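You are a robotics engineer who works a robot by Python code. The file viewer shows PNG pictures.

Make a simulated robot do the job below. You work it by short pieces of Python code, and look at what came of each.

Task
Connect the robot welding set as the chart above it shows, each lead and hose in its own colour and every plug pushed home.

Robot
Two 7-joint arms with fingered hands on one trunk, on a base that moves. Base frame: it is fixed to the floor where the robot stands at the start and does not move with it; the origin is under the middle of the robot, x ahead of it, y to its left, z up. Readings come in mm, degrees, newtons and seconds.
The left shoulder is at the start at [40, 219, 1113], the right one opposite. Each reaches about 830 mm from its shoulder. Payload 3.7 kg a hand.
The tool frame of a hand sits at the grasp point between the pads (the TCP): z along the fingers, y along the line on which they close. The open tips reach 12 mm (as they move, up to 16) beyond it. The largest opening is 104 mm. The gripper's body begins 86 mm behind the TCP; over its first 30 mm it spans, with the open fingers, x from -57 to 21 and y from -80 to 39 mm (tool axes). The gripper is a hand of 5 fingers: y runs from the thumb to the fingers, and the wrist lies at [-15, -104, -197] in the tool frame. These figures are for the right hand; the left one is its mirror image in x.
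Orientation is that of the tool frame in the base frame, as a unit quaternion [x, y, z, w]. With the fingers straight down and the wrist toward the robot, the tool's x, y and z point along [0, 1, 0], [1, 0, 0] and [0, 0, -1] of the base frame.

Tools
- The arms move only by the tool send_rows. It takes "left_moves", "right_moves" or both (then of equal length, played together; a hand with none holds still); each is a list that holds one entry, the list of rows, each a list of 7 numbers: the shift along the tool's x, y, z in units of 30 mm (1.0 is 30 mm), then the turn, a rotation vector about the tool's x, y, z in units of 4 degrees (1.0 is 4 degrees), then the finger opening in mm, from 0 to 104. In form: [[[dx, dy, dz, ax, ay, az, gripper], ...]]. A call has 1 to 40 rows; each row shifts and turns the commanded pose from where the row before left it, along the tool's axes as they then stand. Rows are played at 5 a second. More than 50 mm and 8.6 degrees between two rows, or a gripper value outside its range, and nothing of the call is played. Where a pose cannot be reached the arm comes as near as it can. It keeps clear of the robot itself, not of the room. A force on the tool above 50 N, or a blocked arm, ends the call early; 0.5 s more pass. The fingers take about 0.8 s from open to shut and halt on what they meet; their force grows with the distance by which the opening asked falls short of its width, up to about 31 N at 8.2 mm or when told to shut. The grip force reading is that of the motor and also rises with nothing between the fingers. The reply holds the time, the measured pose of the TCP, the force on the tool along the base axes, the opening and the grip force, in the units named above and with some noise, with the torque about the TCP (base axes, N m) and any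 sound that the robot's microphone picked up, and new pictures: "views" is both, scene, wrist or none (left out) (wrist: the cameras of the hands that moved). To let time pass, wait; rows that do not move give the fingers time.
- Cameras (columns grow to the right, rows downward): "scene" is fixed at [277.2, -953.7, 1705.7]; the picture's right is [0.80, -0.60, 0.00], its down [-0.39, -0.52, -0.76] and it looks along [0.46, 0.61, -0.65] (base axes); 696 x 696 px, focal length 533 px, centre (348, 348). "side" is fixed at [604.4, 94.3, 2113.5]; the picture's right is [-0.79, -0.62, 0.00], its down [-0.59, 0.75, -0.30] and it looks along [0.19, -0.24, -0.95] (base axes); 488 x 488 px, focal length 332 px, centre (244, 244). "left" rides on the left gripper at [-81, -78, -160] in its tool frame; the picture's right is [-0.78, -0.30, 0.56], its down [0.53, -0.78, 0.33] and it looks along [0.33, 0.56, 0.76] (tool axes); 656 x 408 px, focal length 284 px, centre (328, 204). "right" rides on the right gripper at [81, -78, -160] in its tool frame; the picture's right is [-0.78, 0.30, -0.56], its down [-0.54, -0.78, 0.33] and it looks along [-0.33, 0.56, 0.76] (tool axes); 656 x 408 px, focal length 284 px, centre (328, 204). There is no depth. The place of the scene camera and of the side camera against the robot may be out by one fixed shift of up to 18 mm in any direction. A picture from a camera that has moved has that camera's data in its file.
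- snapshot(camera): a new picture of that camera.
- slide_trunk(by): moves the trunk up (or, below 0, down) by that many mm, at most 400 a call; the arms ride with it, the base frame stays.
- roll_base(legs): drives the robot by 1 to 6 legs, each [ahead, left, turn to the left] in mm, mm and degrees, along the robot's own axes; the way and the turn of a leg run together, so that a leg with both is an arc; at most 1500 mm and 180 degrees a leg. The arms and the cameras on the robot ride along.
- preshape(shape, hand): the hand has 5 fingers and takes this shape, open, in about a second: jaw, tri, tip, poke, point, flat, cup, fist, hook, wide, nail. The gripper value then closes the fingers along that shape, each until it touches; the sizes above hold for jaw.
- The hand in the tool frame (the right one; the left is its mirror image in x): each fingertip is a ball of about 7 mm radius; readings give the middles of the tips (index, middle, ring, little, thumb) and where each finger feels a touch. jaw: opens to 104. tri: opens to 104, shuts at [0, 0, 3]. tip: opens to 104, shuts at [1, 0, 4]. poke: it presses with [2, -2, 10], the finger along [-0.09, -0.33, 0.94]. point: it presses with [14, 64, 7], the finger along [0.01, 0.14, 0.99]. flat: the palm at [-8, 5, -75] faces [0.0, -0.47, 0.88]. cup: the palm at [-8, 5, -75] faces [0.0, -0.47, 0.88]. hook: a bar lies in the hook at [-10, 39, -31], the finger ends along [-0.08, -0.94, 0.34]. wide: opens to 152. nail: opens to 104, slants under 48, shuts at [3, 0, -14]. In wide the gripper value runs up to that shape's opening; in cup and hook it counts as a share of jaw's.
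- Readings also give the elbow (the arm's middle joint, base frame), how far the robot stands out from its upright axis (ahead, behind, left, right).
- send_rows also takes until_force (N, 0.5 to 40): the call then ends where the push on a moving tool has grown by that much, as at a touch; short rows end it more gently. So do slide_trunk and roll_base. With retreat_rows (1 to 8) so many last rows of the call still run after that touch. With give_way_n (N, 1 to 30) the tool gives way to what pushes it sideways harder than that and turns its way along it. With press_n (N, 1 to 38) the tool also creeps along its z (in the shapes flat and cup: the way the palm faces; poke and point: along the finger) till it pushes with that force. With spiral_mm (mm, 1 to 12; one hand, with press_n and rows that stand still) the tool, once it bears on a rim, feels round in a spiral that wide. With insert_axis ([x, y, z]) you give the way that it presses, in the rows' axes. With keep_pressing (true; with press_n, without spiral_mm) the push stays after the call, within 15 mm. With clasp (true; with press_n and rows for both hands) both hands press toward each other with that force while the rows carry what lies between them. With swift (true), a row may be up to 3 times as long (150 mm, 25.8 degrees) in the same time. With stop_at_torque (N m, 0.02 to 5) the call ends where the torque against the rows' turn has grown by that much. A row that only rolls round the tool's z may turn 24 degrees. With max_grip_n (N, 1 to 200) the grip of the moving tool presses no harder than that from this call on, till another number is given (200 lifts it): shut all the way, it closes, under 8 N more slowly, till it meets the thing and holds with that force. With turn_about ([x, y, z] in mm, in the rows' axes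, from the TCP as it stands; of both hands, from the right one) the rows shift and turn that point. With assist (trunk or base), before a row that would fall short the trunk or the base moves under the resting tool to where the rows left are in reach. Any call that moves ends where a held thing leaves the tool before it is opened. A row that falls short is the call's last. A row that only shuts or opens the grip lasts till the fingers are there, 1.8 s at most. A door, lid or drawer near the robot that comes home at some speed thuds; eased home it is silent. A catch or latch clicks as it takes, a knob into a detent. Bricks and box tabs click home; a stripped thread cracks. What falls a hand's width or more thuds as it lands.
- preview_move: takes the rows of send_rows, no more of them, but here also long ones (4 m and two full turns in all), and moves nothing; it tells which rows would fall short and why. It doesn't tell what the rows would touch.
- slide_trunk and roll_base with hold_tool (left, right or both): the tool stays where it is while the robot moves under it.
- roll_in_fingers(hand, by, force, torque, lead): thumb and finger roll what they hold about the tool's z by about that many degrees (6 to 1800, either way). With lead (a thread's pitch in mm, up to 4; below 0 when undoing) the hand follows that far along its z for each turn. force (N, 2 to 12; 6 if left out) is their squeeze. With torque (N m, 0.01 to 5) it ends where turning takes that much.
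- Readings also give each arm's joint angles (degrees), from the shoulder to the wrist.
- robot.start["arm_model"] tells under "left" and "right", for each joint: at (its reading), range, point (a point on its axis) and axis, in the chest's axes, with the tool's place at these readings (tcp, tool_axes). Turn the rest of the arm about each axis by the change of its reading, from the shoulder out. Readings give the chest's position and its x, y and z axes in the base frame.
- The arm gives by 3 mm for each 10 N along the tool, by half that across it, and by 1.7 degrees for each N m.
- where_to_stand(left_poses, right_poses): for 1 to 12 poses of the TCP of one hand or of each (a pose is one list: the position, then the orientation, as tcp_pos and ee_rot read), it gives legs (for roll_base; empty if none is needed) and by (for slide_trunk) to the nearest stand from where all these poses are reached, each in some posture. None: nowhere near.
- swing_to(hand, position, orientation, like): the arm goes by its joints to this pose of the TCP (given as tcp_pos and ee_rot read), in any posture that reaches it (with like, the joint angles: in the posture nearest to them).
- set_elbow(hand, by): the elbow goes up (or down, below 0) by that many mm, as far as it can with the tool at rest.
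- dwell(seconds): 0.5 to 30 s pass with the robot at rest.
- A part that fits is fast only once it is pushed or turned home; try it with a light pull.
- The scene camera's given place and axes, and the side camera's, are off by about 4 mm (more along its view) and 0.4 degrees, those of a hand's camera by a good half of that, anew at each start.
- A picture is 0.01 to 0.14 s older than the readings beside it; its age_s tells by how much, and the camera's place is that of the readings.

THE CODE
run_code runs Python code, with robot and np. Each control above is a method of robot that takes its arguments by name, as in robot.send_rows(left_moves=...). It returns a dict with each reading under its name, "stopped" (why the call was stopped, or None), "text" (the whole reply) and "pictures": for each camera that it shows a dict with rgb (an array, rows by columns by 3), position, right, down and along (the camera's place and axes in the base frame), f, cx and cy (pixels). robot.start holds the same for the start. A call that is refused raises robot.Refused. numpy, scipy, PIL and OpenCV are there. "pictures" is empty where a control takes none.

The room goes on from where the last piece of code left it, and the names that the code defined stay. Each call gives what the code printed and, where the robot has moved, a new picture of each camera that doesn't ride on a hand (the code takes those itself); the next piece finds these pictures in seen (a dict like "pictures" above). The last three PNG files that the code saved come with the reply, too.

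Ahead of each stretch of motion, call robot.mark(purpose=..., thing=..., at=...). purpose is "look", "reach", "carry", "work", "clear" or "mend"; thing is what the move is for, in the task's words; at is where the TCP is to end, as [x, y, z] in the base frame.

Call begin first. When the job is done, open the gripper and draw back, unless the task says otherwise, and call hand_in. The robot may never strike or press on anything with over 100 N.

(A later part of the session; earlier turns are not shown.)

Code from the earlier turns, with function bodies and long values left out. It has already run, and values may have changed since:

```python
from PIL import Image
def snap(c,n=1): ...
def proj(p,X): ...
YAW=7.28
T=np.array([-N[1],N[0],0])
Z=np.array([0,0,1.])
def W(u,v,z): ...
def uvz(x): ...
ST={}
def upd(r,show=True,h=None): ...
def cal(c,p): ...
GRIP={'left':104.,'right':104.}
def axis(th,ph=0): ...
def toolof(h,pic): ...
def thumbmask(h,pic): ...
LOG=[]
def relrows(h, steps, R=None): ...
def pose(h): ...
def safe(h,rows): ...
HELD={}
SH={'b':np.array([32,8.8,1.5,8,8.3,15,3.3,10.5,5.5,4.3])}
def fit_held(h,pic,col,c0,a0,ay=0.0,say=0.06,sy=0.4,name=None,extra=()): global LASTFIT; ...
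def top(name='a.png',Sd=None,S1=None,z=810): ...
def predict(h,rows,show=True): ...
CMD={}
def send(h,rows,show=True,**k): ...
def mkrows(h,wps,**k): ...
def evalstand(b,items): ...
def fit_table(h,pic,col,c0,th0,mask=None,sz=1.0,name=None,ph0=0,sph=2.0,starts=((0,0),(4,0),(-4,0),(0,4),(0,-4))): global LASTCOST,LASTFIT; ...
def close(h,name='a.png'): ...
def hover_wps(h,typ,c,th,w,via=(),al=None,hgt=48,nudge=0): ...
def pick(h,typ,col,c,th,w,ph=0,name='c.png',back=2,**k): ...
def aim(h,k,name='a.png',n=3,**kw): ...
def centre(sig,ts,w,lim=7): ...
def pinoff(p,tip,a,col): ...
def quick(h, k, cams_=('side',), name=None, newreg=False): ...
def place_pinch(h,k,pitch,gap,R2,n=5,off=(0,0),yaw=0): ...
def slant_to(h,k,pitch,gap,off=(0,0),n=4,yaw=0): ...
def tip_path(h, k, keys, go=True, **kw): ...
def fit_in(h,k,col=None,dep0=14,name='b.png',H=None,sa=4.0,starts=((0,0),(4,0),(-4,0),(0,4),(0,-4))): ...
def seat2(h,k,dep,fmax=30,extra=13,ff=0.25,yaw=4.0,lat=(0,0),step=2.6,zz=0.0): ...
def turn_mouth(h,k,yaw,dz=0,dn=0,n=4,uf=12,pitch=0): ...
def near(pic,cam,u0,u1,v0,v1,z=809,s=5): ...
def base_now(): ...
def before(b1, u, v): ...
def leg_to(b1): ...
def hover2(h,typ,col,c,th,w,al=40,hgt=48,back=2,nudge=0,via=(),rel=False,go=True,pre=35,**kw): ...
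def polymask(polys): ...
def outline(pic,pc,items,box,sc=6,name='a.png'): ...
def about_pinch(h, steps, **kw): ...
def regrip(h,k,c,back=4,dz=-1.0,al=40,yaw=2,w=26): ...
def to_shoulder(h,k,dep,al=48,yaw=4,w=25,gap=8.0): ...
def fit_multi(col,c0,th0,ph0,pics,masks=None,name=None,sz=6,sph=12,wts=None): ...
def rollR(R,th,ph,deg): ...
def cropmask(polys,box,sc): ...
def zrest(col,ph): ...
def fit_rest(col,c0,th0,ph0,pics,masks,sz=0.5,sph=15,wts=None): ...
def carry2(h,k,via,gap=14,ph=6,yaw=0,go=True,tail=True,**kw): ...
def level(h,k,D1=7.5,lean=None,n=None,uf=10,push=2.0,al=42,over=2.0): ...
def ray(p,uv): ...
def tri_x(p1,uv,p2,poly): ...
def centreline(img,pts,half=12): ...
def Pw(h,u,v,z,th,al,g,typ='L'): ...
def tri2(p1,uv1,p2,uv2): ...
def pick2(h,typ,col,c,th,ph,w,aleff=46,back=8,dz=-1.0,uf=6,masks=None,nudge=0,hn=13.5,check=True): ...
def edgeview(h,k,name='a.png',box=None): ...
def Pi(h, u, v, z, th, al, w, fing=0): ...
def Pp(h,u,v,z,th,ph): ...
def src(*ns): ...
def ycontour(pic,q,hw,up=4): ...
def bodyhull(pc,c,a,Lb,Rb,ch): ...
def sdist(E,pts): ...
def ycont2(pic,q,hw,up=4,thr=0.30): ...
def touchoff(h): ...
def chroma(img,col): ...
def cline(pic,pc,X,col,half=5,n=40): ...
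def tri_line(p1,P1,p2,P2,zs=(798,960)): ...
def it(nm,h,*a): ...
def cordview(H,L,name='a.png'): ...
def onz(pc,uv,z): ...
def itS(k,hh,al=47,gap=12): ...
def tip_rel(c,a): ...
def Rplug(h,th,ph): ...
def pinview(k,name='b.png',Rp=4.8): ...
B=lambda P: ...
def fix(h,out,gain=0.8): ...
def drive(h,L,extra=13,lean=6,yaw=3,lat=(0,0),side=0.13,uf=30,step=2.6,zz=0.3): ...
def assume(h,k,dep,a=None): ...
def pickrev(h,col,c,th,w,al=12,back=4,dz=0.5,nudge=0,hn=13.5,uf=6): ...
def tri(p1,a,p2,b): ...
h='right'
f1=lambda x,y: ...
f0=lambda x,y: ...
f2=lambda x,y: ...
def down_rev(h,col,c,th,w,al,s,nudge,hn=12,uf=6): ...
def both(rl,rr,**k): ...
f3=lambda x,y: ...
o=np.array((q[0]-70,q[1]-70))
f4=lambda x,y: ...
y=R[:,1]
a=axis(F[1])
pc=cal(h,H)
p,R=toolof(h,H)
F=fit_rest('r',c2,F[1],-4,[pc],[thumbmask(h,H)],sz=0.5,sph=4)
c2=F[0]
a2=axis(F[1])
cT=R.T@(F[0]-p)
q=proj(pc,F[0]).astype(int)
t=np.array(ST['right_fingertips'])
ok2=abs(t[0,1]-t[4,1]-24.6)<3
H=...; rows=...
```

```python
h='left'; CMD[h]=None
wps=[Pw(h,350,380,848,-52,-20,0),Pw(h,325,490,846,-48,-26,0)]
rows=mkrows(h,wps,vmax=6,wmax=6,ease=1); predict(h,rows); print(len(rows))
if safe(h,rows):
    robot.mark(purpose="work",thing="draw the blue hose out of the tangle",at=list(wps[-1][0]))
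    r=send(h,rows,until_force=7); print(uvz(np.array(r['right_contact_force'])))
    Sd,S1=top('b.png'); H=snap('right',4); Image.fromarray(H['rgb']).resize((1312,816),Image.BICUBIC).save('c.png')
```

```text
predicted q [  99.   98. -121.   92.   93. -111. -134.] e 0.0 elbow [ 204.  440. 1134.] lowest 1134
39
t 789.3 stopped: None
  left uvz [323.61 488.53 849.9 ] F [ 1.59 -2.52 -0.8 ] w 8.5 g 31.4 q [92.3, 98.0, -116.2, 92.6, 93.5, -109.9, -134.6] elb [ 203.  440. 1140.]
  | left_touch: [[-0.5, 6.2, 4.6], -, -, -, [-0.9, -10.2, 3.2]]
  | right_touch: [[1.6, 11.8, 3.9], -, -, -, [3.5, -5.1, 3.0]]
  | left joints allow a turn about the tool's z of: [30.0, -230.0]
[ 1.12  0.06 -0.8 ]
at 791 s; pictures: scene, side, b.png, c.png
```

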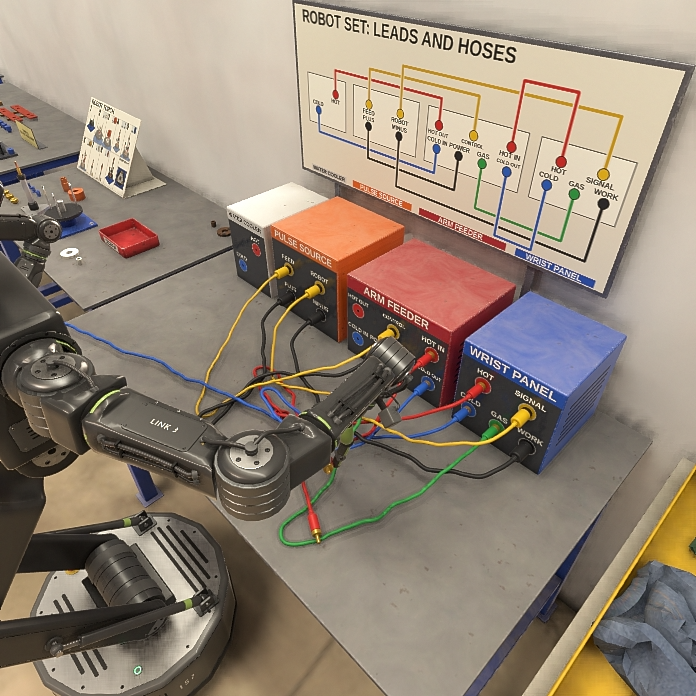

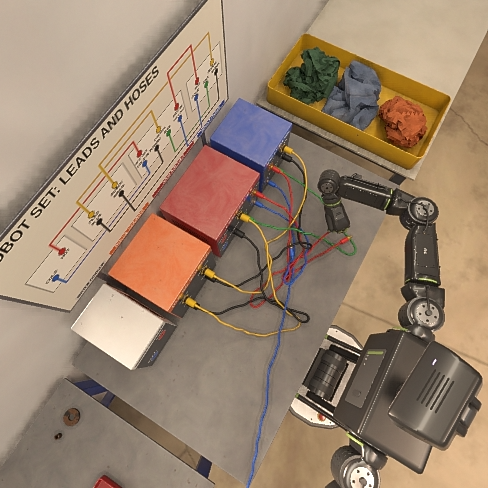

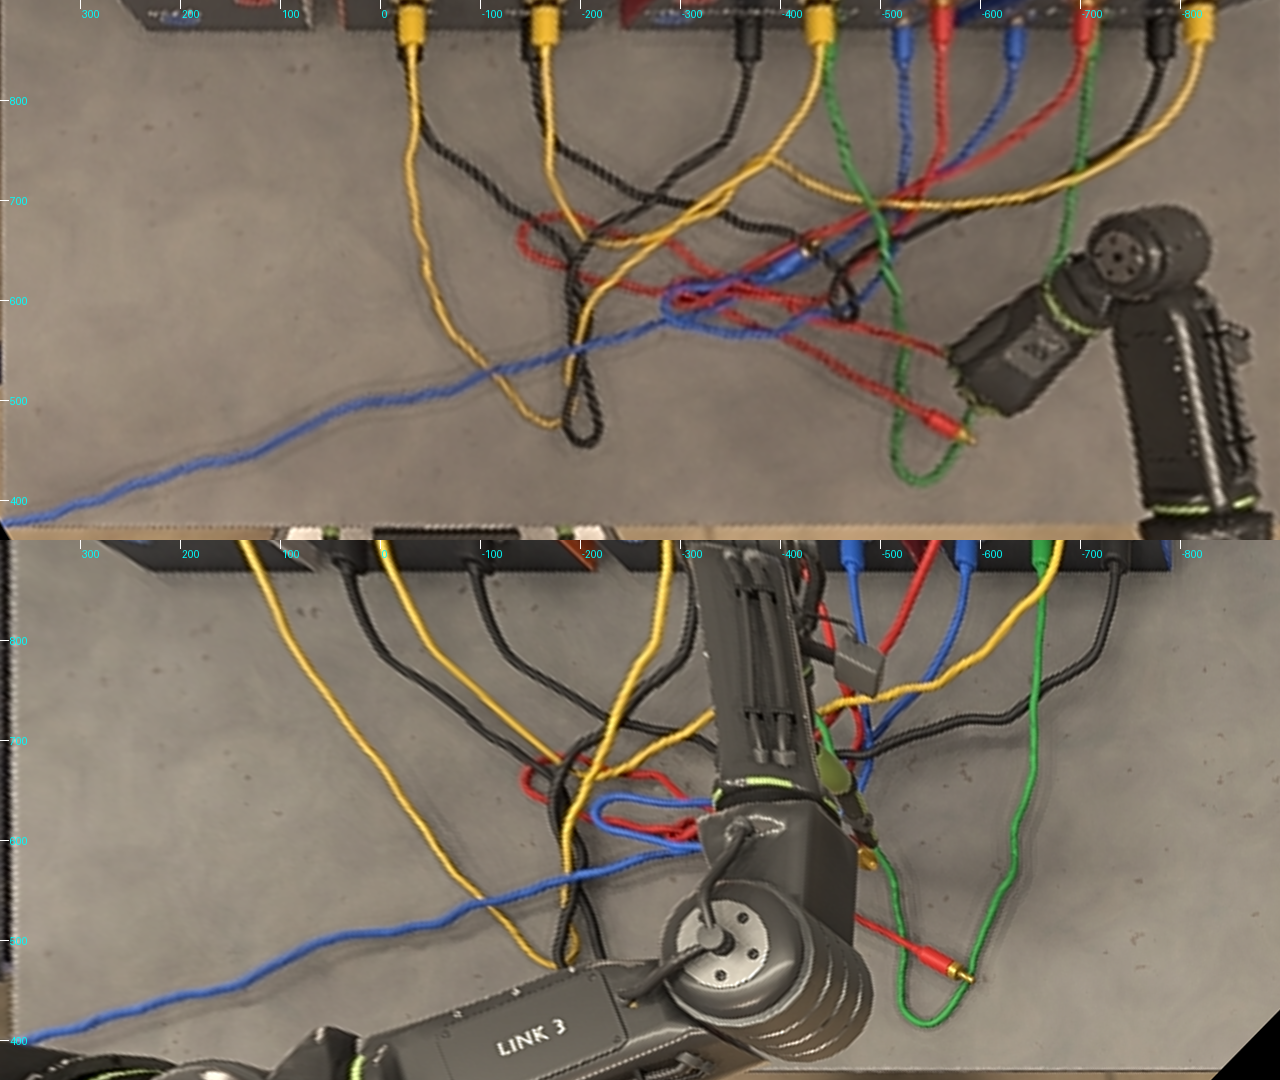

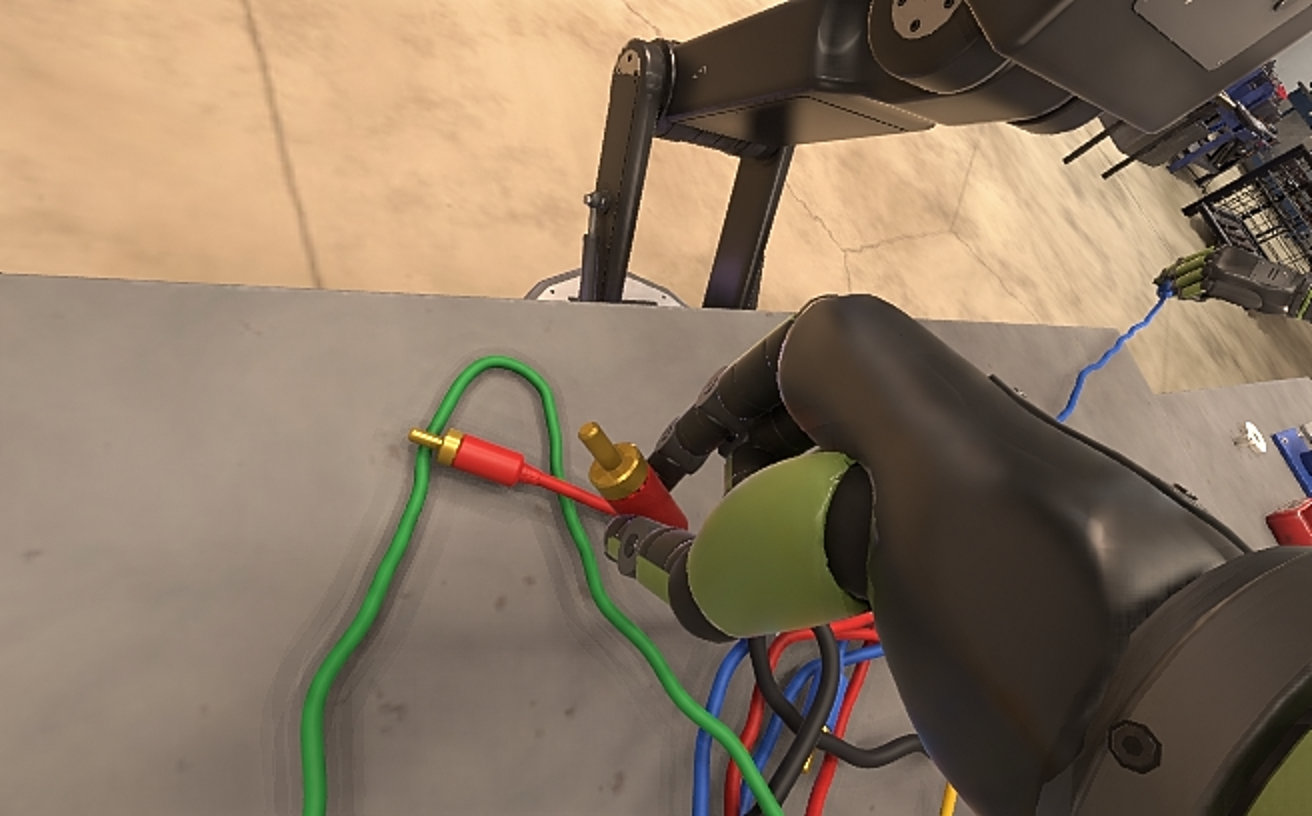

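```python
CMD[h]=None
for th,al,z in ((-45,-32,846),(-38,-34,850),(-30,-34,850)):
    CMD[h]=None; wps=[Pw(h,290,610,z,th,al,0)]
    rows=mkrows(h,wps,vmax=6,wmax=6,ease=1); predict(h,rows)
    if safe(h,rows): break
else: rows=None
if rows:
    robot.mark(purpose="work",thing="draw the blue hose out of the tangle",at=list(wps[-1][0]))
    r=send(h,rows,until_force=7); print(uvz(np.array(r['right_contact_force'])))
    Sd,S1=top('b.png'); Image.fromarray(near(Sd,'side',460,760,-560,-160,820,3)).save('c.png')
```

```text
predicted q [  89.   91. -120.   63.   88. -107. -155.] e 0.0 elbow [ 237.  442. 1138.] lowest 1138
t 797.0 stopped: None
  left uvz [289.42 609.94 848.7 ] F [-0.25  0.43 -1.  ] w 9.1 g 31.0 q [85.5, 91.5, -117.1, 62.4, 88.4, -106.4, -155.3] elb [ 237.  438. 1141.]
  | left_touch: [[-0.9, 6.9, 4.2], -, -, -, [-0.1, -10.3, 1.8]]
  | right_touch: [[-0.1, 12.5, 4.1], -, -, -, [0.7, -4.8, 2.8]]
  | left joints allow a turn about the tool's z of: [20.0, -280.0]
[-0.49  1.68 -0.4 ]
at 797 s; pictures: scene, side, b.png, c.png
```

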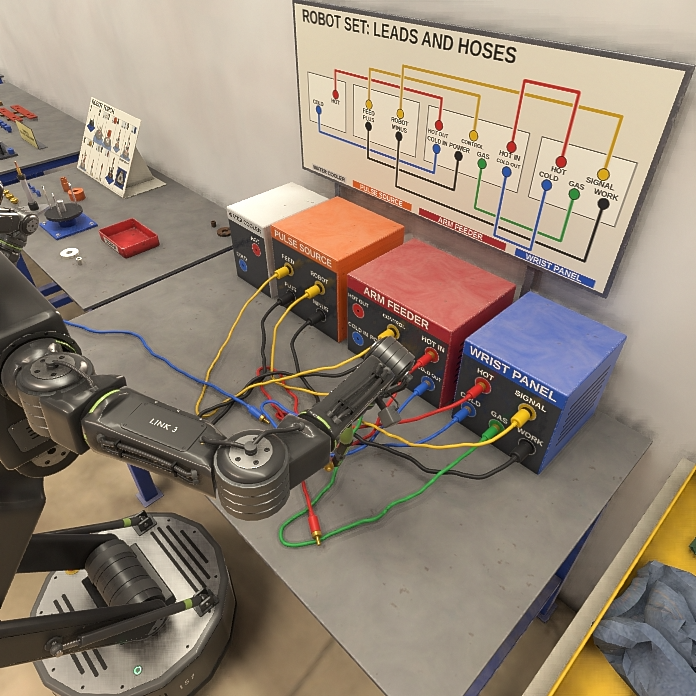

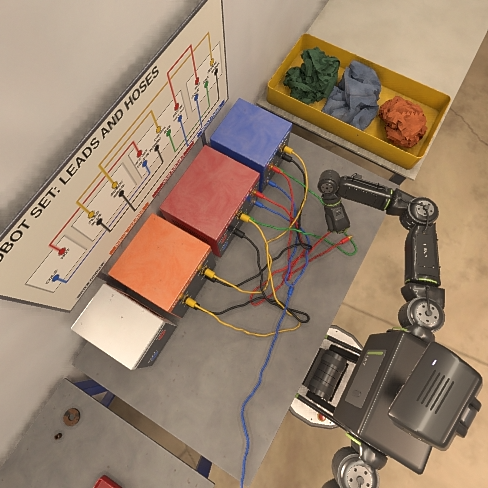

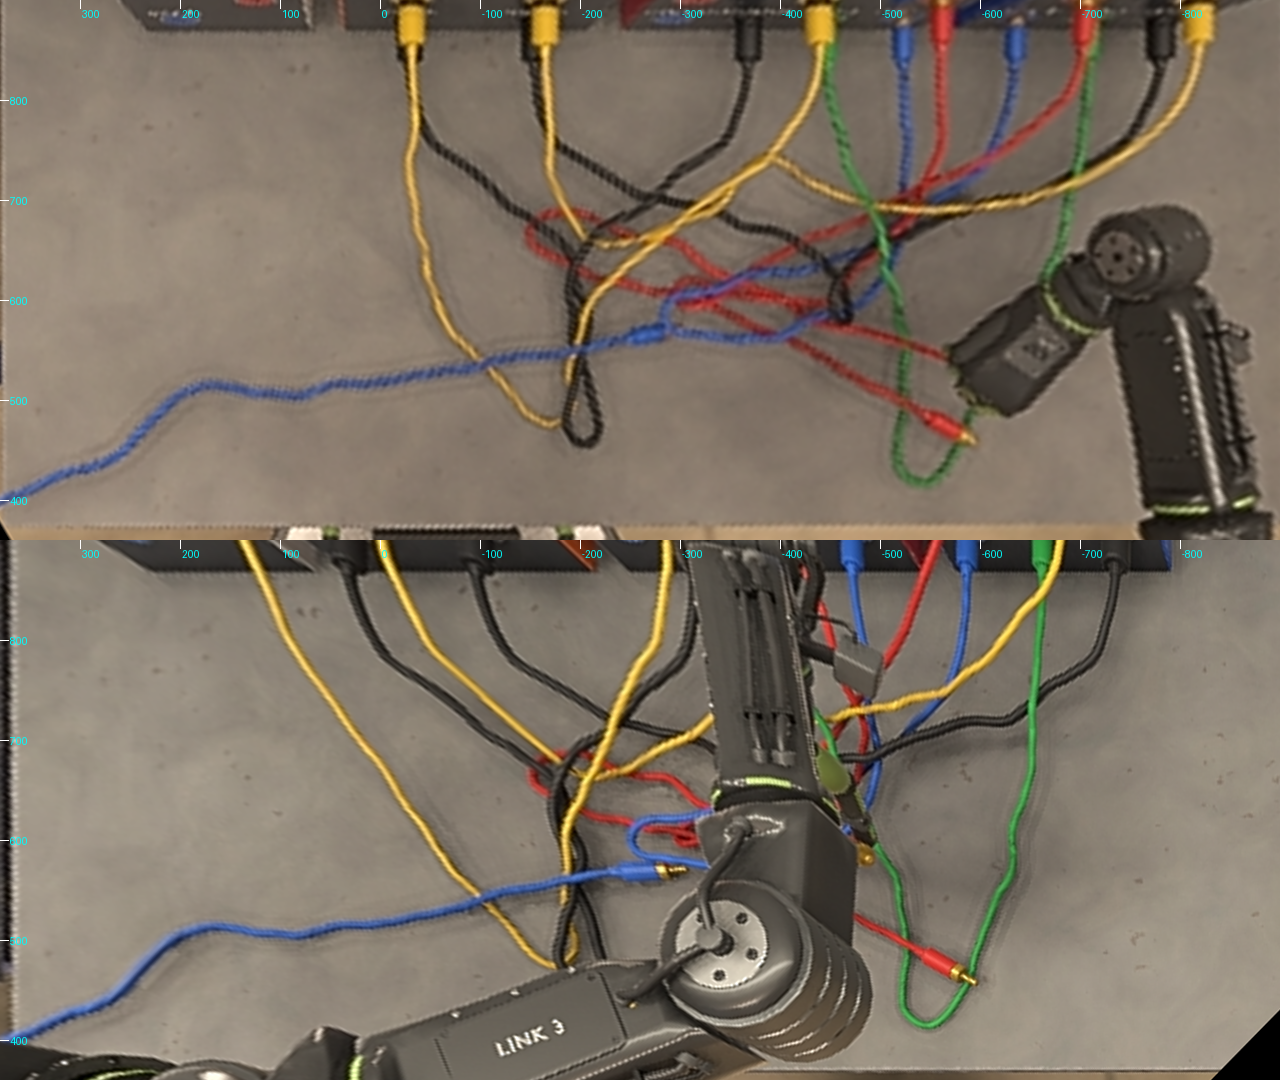

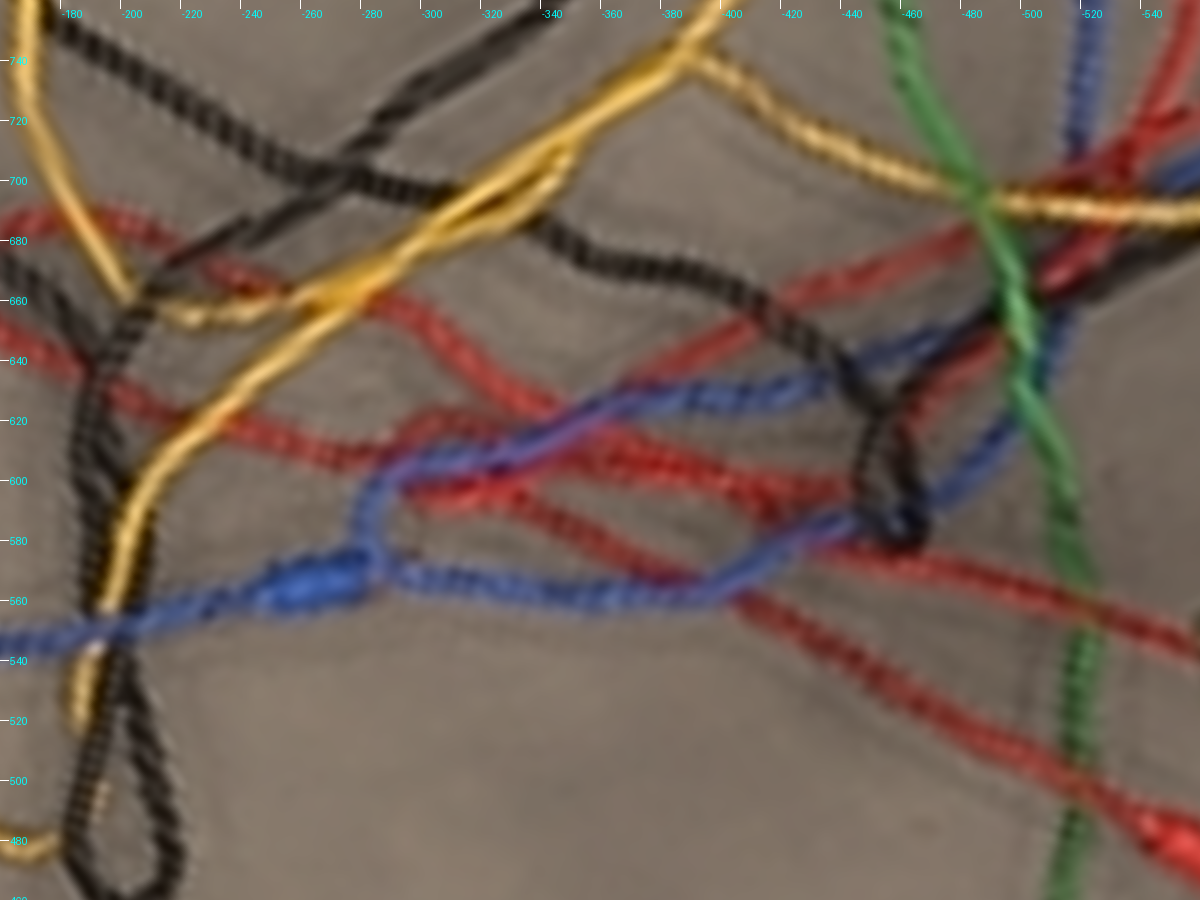

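```python
print('right'); 
for th,al in ((45,-10),(40,-20),(50,-25),(35,-25)):
    CMD['right']=None; wps=[Pw('right',490,-650,890,(54+th)/2,(al-6)/2,0),Pw('right',455,-750,850,th,al,0)]
    rows=mkrows('right',wps,vmax=10,wmax=6,ease=1); predict('right',rows); print(th,al,safe('right',rows))
print('left')
for end in ((700,300,-140,-25),(740,310,-160,-30),(660,290,-125,-20)):
    CMD['left']=None; u,v,th,al=end
    wps=[Pw('left',450,600,900,-70,-30,0),Pw('left',620,500,890,(th-80)/2,-28,0),Pw('left',u,v+75,850,th,al,0),Pw('left',u,v+75,812,th,al,0)]
    rows=mkrows('left',wps,vmax=30,wmax=7); predict('left',rows); print(end,len(rows),safe('left',rows))
CMD.clear()
H=snap('left',4); Image.fromarray(H['rgb']).resize((1312,816),Image.BICUBIC).save('a.png')
```

```text
right
  predicted q [  82.   71. -108.   37.  107. -110. -168.] e 0.0 elbow [ 349. -607. 1127.] lowest 1127
45 -10 True
  predicted q [  82.   66. -114.   33.  108. -111. -160.] e 0.0 elbow [ 372. -596. 1122.] lowest 1122
40 -20 True
  predicted q [  87.   68. -119.   45.  102. -109. -158.] e 0.0 elbow [ 365. -600. 1133.] lowest 1133
50 -25 True
  predicted q [  79.   61. -119.   24.  112. -113. -158.] e 0.0 elbow [ 396. -580. 1110.] lowest 1110
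35 -25 True
left
  predicted q [ 101.   38. -145.   82.   75.  -79. -170.] e 20.0 elbow [ 483.  313. 1181.] lowest 1138
PREVIEW: left hand would fall short: row 13, 14, 16, 18, 19, 20, 21 (row 13: joint 1, 7 at its end (1 is at the shoulder); short by 19.0 mm and 4.0 degrees; another posture of the arm reaches the last pose; with assist the robot looks for a place from which the rows are in reach)
(700, 300, -140, -25) 21 False
  predicted q [  99.   42. -145.   87.   52.  -71. -170.] e 30.7 elbow [ 469.  331. 1170.] lowest 1138
PREVIEW: left hand would fall short: row 12, 13, 14, 15, 16, 17, 18, 19, 20 (row 12: joint 3, 7 at its end (1 is at the shoulder); short by 22.0 mm and 6.0 degrees; another posture of the arm reaches the last pose; with assist the robot looks for a place from which the rows are in reach)
(740, 310, -160, -30) 22 False
  predicted q [ 102.   38. -145.   79.   91.  -83. -170.] e 11.1 elbow [ 483.  312. 1186.] lowest 1138
PREVIEW: left hand would fall short: row 14, 16, 18, 19 (row 14: joint 7 at its end (1 is at the shoulder); short by 18.0 mm and 3.0 degrees; another posture of the arm reaches the last pose; with assist the robot looks for a place from which the rows are in reach)
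(660, 290, -125, -20) 21 False
at 804 s; pictures: scene, side, a.png
```

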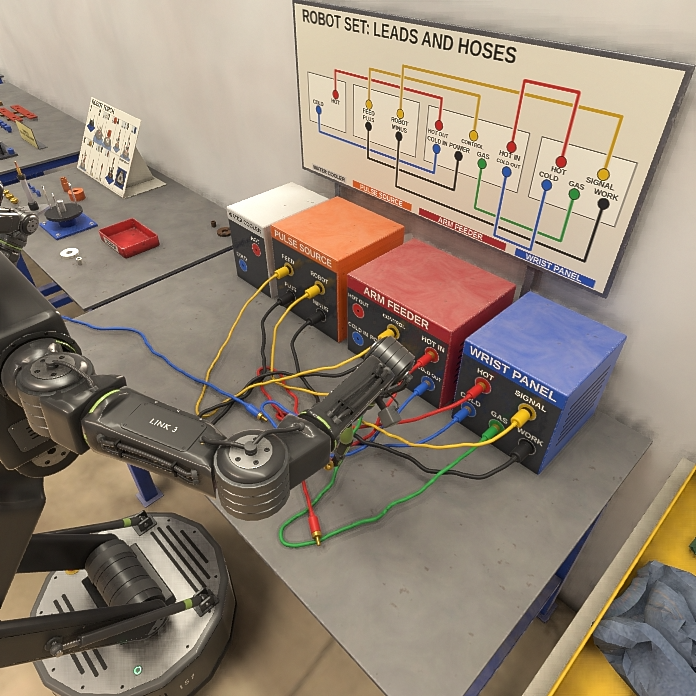

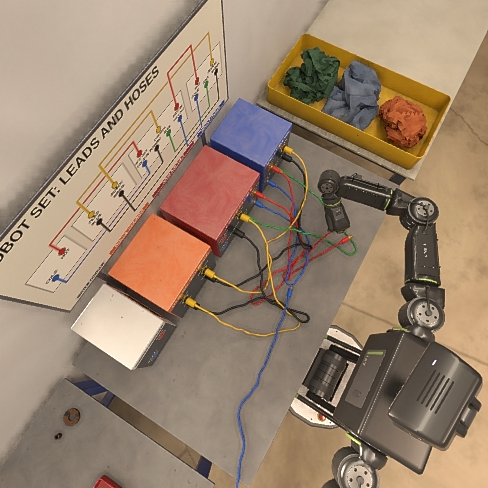

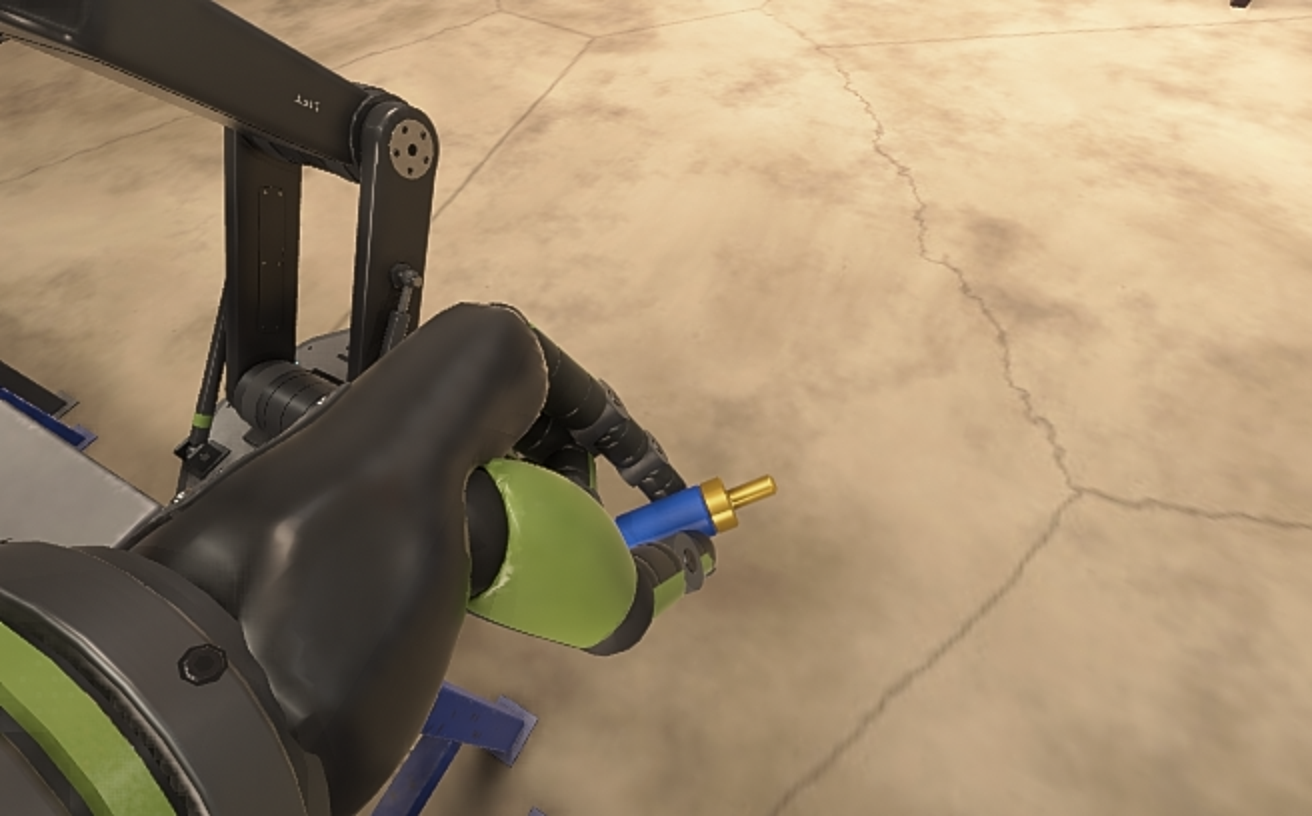

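```python
h='right'; CMD[h]=None; wps=[Pw(h,492,-650,892,52,-15,0),Pw(h,460,-750,850,50,-24,0)]
rows=mkrows(h,wps,vmax=7,wmax=6,ease=1); predict(h,rows); print(len(rows))
if safe(h,rows):
    robot.mark(purpose="work",thing="draw the red hose out of the tangle",at=list(wps[-1][0]))
    r=send(h,rows,until_force=8)
    Sd,S1=top('b.png'); Image.fromarray(S1['rgb']).crop((220,360,440,560)).resize((1320,1200),Image.BICUBIC).save('c.png'); Image.fromarray(snap(h,3)['rgb']).save('a.png')
```

```text
predicted q [  87.   67. -120.   43.  103. -109. -160.] e 0.0 elbow [ 370. -598. 1132.] lowest 1132
35
t 815.0 stopped: None
  right uvz [ 460.6  -749.81  853.8 ] F [ 0.67  1.33 -0.7 ] w 9.1 g 31.0 q [80.3, 68.4, -107.2, 43.9, 95.8, -111.4, -158.8] elb [ 362. -603. 1125.]
  | left_touch: [[-1.0, 7.6, 4.0], -, -, -, [-0.3, -8.8, 3.0]]
  | right_touch: [[-0.2, 12.4, 4.1], -, -, -, [1.4, -4.6, 3.2]]
  | right joints allow a turn about the tool's z of: [310.0, -20.0]
at 817 s; pictures: scene, side, b.png, c.png, a.png
```

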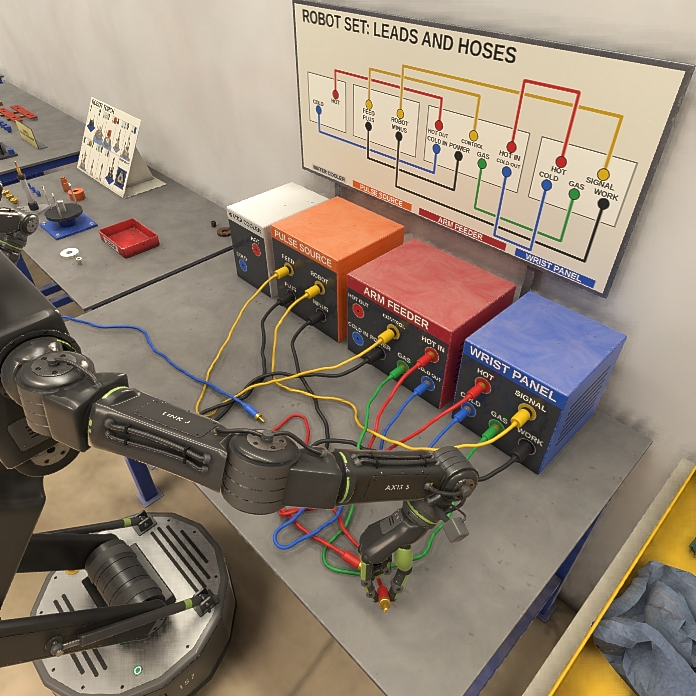

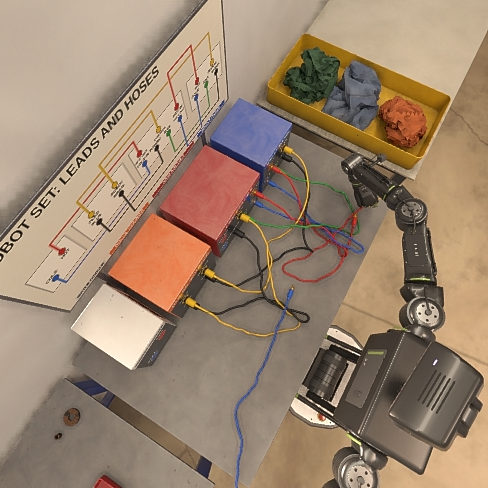

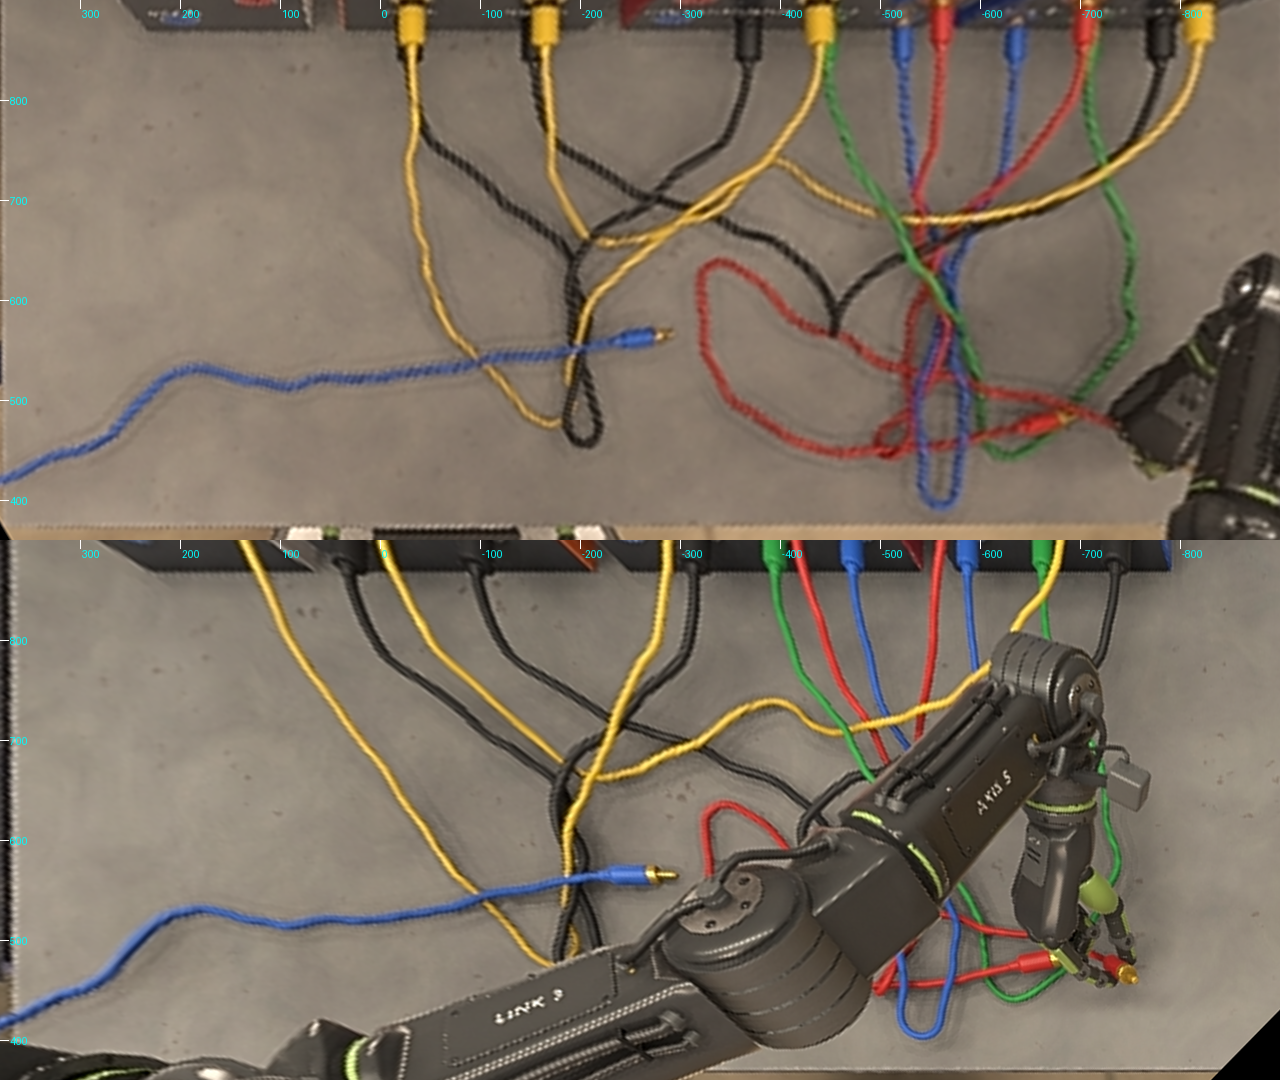

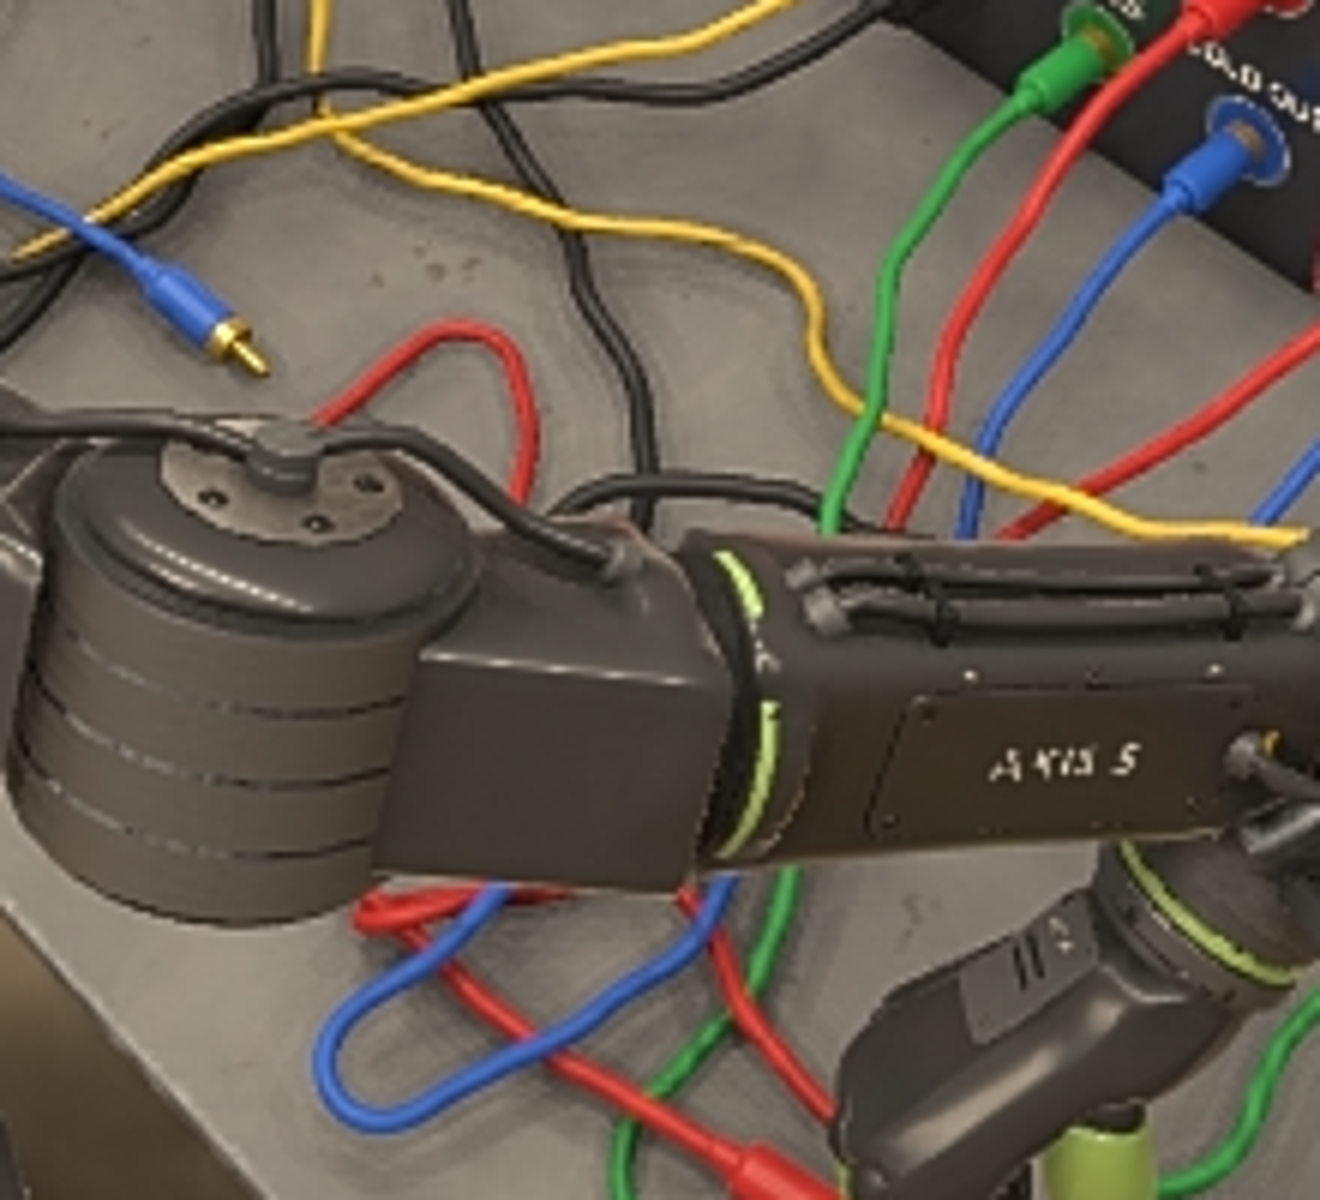

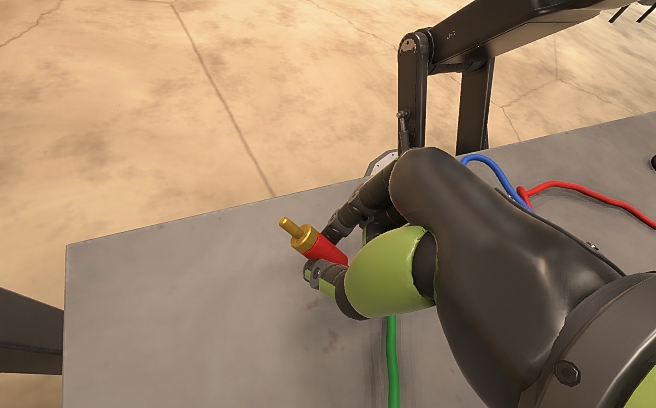

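```python
for b in [(188,-96,0,1150),(188,-170,0,1150),(188,-250,0,1150)]:
    evalstand(b,[it('trail l',"left",562,-250,812,-82,47),it('trail r',"right",562,-250,812,-82,47),itS('COLDIN','left'),itS('COLDIN','right'),itS('cCOLD','left'),itS('HOTOUT','left'),itS('cHOT','left')])
    evalstand(b,[it('U l',"left",600,-325,815,-60,10),it('U l2',"left",600,-325,815,0,10),it('re',"left",620,280,809,70,47),it('re2',"left",680,280,809,45,47)])
print(ST['left_joint angles'])
for end in ((620,280,-100,-10),(660,290,-110,-5),(640,280,-105,10),(560,280,-90,0)):
    CMD['left']=None; u,v,th,al=end
    wps=[Pw('left',420,560,900,-55,-28,0),Pw('left',560,420,890,(th-65)/2,(al-25)/2,0),Pw('left',u,v,850,th,al,0),Pw('left',u,v,812,th,al,0)]
    rows=mkrows('left',wps,vmax=30,wmax=7); predict('left',rows); print(end,len(rows),safe('left',rows))
CMD.clear()
Hl=snap('left',4); p,R=toolof('left',Hl); d=HELD['left']; o_=fit_held('left',Hl,'b',p+R@d['cT'],R@(d['aT']+np.array([0,0,0.25]))/np.linalg.norm(d['aT']+np.array([0,0,0.25]))); Image.fromarray(LASTFIT).save('a.png')
```

```text
(188, -96, 0, 1150) trail l:ok L513 m2=32 el1010 | trail r:ok L340 m2=21 el834 | COLDIN:ok L579 m2=13 el1055 | COLDIN:ok L500 m4=66 el1036 | cCOLD:ok L523 m4=68 el1070 | HOTOUT:ok L564 m2=16 el1101 | cHOT:ok L485 m4=62 el1022
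(188, -96, 0, 1150) U l:NO L592 m2=2 el1066 | U l2:ok L513 m2=15 el1004 | re:ok L321 m4=20 el1036 | re2:ok L367 m4=30 el1076
(188, -170, 0, 1150) trail l:ok L485 m2=44 el1012 | trail r:ok L385 m2=12 el842 | COLDIN:ok L545 m2=28 el1073 | COLDIN:ok L495 m2=58 el1014 | cCOLD:ok L552 m4=56 el1038 | HOTOUT:ok L529 m2=29 el1068 | cHOT:ok L505 m4=68 el1106
(188, -170, 0, 1150) U l:ok L564 m2=15 el1060 | U l2:ok L466 m2=29 el998 | re:ok L343 m4=25 el1084 | re2:ok L400 m4=38 el1103
(188, -250, 0, 1150) trail l:ok L466 m6=47 el1023 | trail r:ok L442 m2=4 el860 | COLDIN:ok L516 m2=41 el1059 | COLDIN:ok L501 m2=48 el1008 | cCOLD:ok L592 m4=34 el1052 | HOTOUT:ok L499 m2=42 el1071 | cHOT:ok L536 m4=63 el1107
(188, -250, 0, 1150) U l:ok L525 m2=31 el1061 | U l2:ok L424 m2=43 el1005 | re:ok L382 m4=34 el1123 | re2:ok L446 m4=50 el1097
[85.2, 91.1, -117.6, 62.0, 88.9, -105.7, -155.3]
  predicted q [  92.   40. -124.   73.  106.  -97. -159.] e 0.0 elbow [ 482.  318. 1152.] lowest 1142
(620, 280, -100, -10) 21 True
  predicted q [  77.   42.  -93.   66.   83. -111. -170.] e 17.9 elbow [ 470.  324. 1093.] lowest 1093
PREVIEW: left hand would fall short: row 19, 20 (row 19: joint 6, 7 at its end (1 is at the shoulder); short by 13.0 mm and 2.0 degrees; another posture of the arm reaches the last pose; with assist the robot looks for a place from which the rows are in reach)
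(660, 290, -110, -5) 21 False
  predicted q [  71.   46.  -82.   68.   91. -113. -170.] e 28.2 elbow [ 450.  341. 1077.] lowest 1077
PREVIEW: left hand would fall short: row 17, 18, 19, 20 (row 17: joint 6, 7 at its end (1 is at the shoulder); short by 9.0 mm and 2.0 degrees; another posture of the arm reaches the last pose; with assist the robot looks for a place from which the rows are in reach)
(640, 280, -105, 10) 21 False
  predicted q [  95.   53. -125.   85.  113.  -93. -155.] e 0.0 elbow [ 432.  370. 1158.] lowest 1142
(560, 280, -90, 0) 20 True
  held: yaw 125.9 pitch 18.5 cost 1.96 | tool c [5.42 0.02 4.36] a [-0.962, -0.152, 0.227] pinch s=6.2 off [-0.55 -0.78 -2.86]
at 817 s; pictures: scene, side, a.png
```

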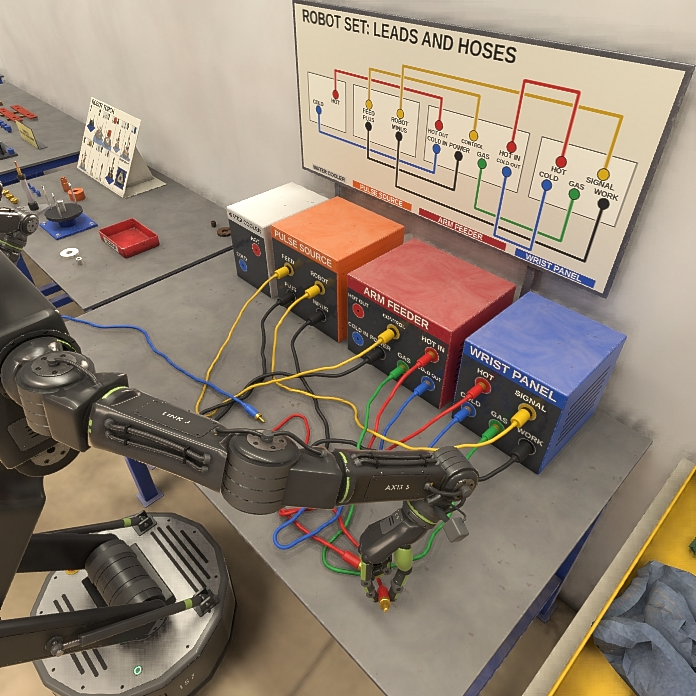

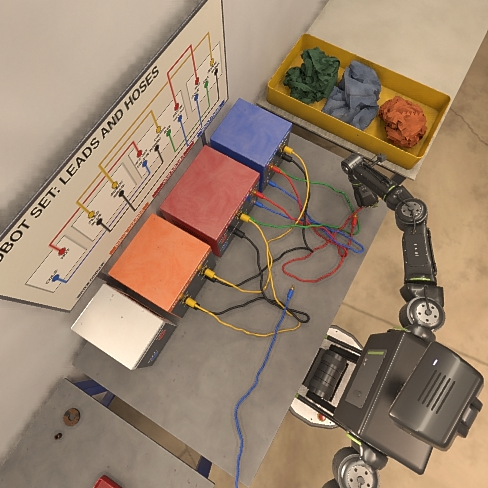

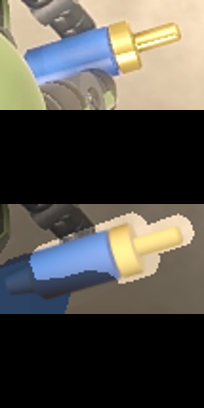

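```python
h='right'; CMD[h]=None
wps=[Pw(h,462,-744,812,50,-16,0)]
rows=mkrows(h,wps,vmax=9,wmax=5,ease=1.5)
if safe(h,rows):
    robot.mark(purpose="carry",thing="red plug",at=list(wps[-1][0]))
    r=send(h,rows)
    robot.mark(purpose="clear",thing="red plug",at=list(W(540,-680,1030)))
    r=send(h,[[0,0,0,0,0,0,34.]],show=False)
    wps=[Pw(h,464,-742,875,48,-12,34),Pw(h,520,-700,990,20,15,34),Pw(h,540,-680,1030,0,35,34)]
    rows=mkrows(h,wps,vmax=30,wmax=7); predict(h,rows)
    if safe(h,rows):
        r=send(h,rows)
        robot.mark(purpose="carry",thing="blue plug",at=list(pose('left')[0]-74*T))
        r=robot.roll_base(legs=[leg_to((188,-170,0))]); upd(r); CMD.clear(); print(base_now())
        Sd,S1=top('b.png'); Image.fromarray(S1['rgb']).crop((220,400,440,620)).resize((1100,1100),Image.BICUBIC).save('c.png')
```

```text
t 818.8 stopped: None
  right uvz [ 460.97 -742.2   816.  ] F [-0.85 -1.1   1.2 ] w 9.1 g 30.9 q [74.1, 68.1, -104.2, 40.8, 101.9, -105.9, -164.5] elb [ 361. -603. 1109.]
  | left_touch: [[-0.9, 7.2, 3.6], -, -, -, [-2.0, -10.4, 1.8]]
  | right_touch: [[-0.4, 11.2, 3.3], -, -, -, [2.6, -4.7, 3.0]]
  | right joints allow a turn about the tool's z of: [140.0, -10.0]
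  predicted q [ 144.  102. -118.   72.  121.  -98. -120.] e 0.0 elbow [ 209. -626. 1109.] lowest 1109
t 825.0 stopped: None
  right uvz [ 538.27 -680.8  1032.8 ] F [-1.4   0.08  0.1 ] w 34.4 g 0.1 q [128.5, 100.7, -107.6, 72.0, 125.7, -95.4, -121.1] elb [ 203. -631. 1120.]
  | left_touch: [[-0.5, 7.4, 3.3], -, -, -, [-1.5, -10.0, 3.4]]
  | right joints allow a turn about the tool's z of: [100.0, -70.0]
t 826.6 stopped: None
  left uvz [290.09 534.65 851.3 ] F [-0.15  0.42 -1.  ] w 8.9 g 30.9 q [89.1, 91.6, -120.4, 62.4, 88.1, -106.6, -155.2] elb [ 238.  365. 1140.]
  right uvz [ 537.3  -756.28 1030.  ] F [-0.14 -0.28  0.4 ] w 34.4 g 0.0 q [128.5, 100.7, -107.5, 72.1, 125.7, -95.4, -121.0] elb [ 202. -705. 1119.]
  | left_touch: [[-1.6, 6.8, 4.0], -, -, -, [-1.5, -10.5, 2.4]]
(np.float64(189.154273404701), np.float64(-169.4351818623854), 0.1200000000000001)
at 827 s; pictures: scene, side, b.png, c.png
```

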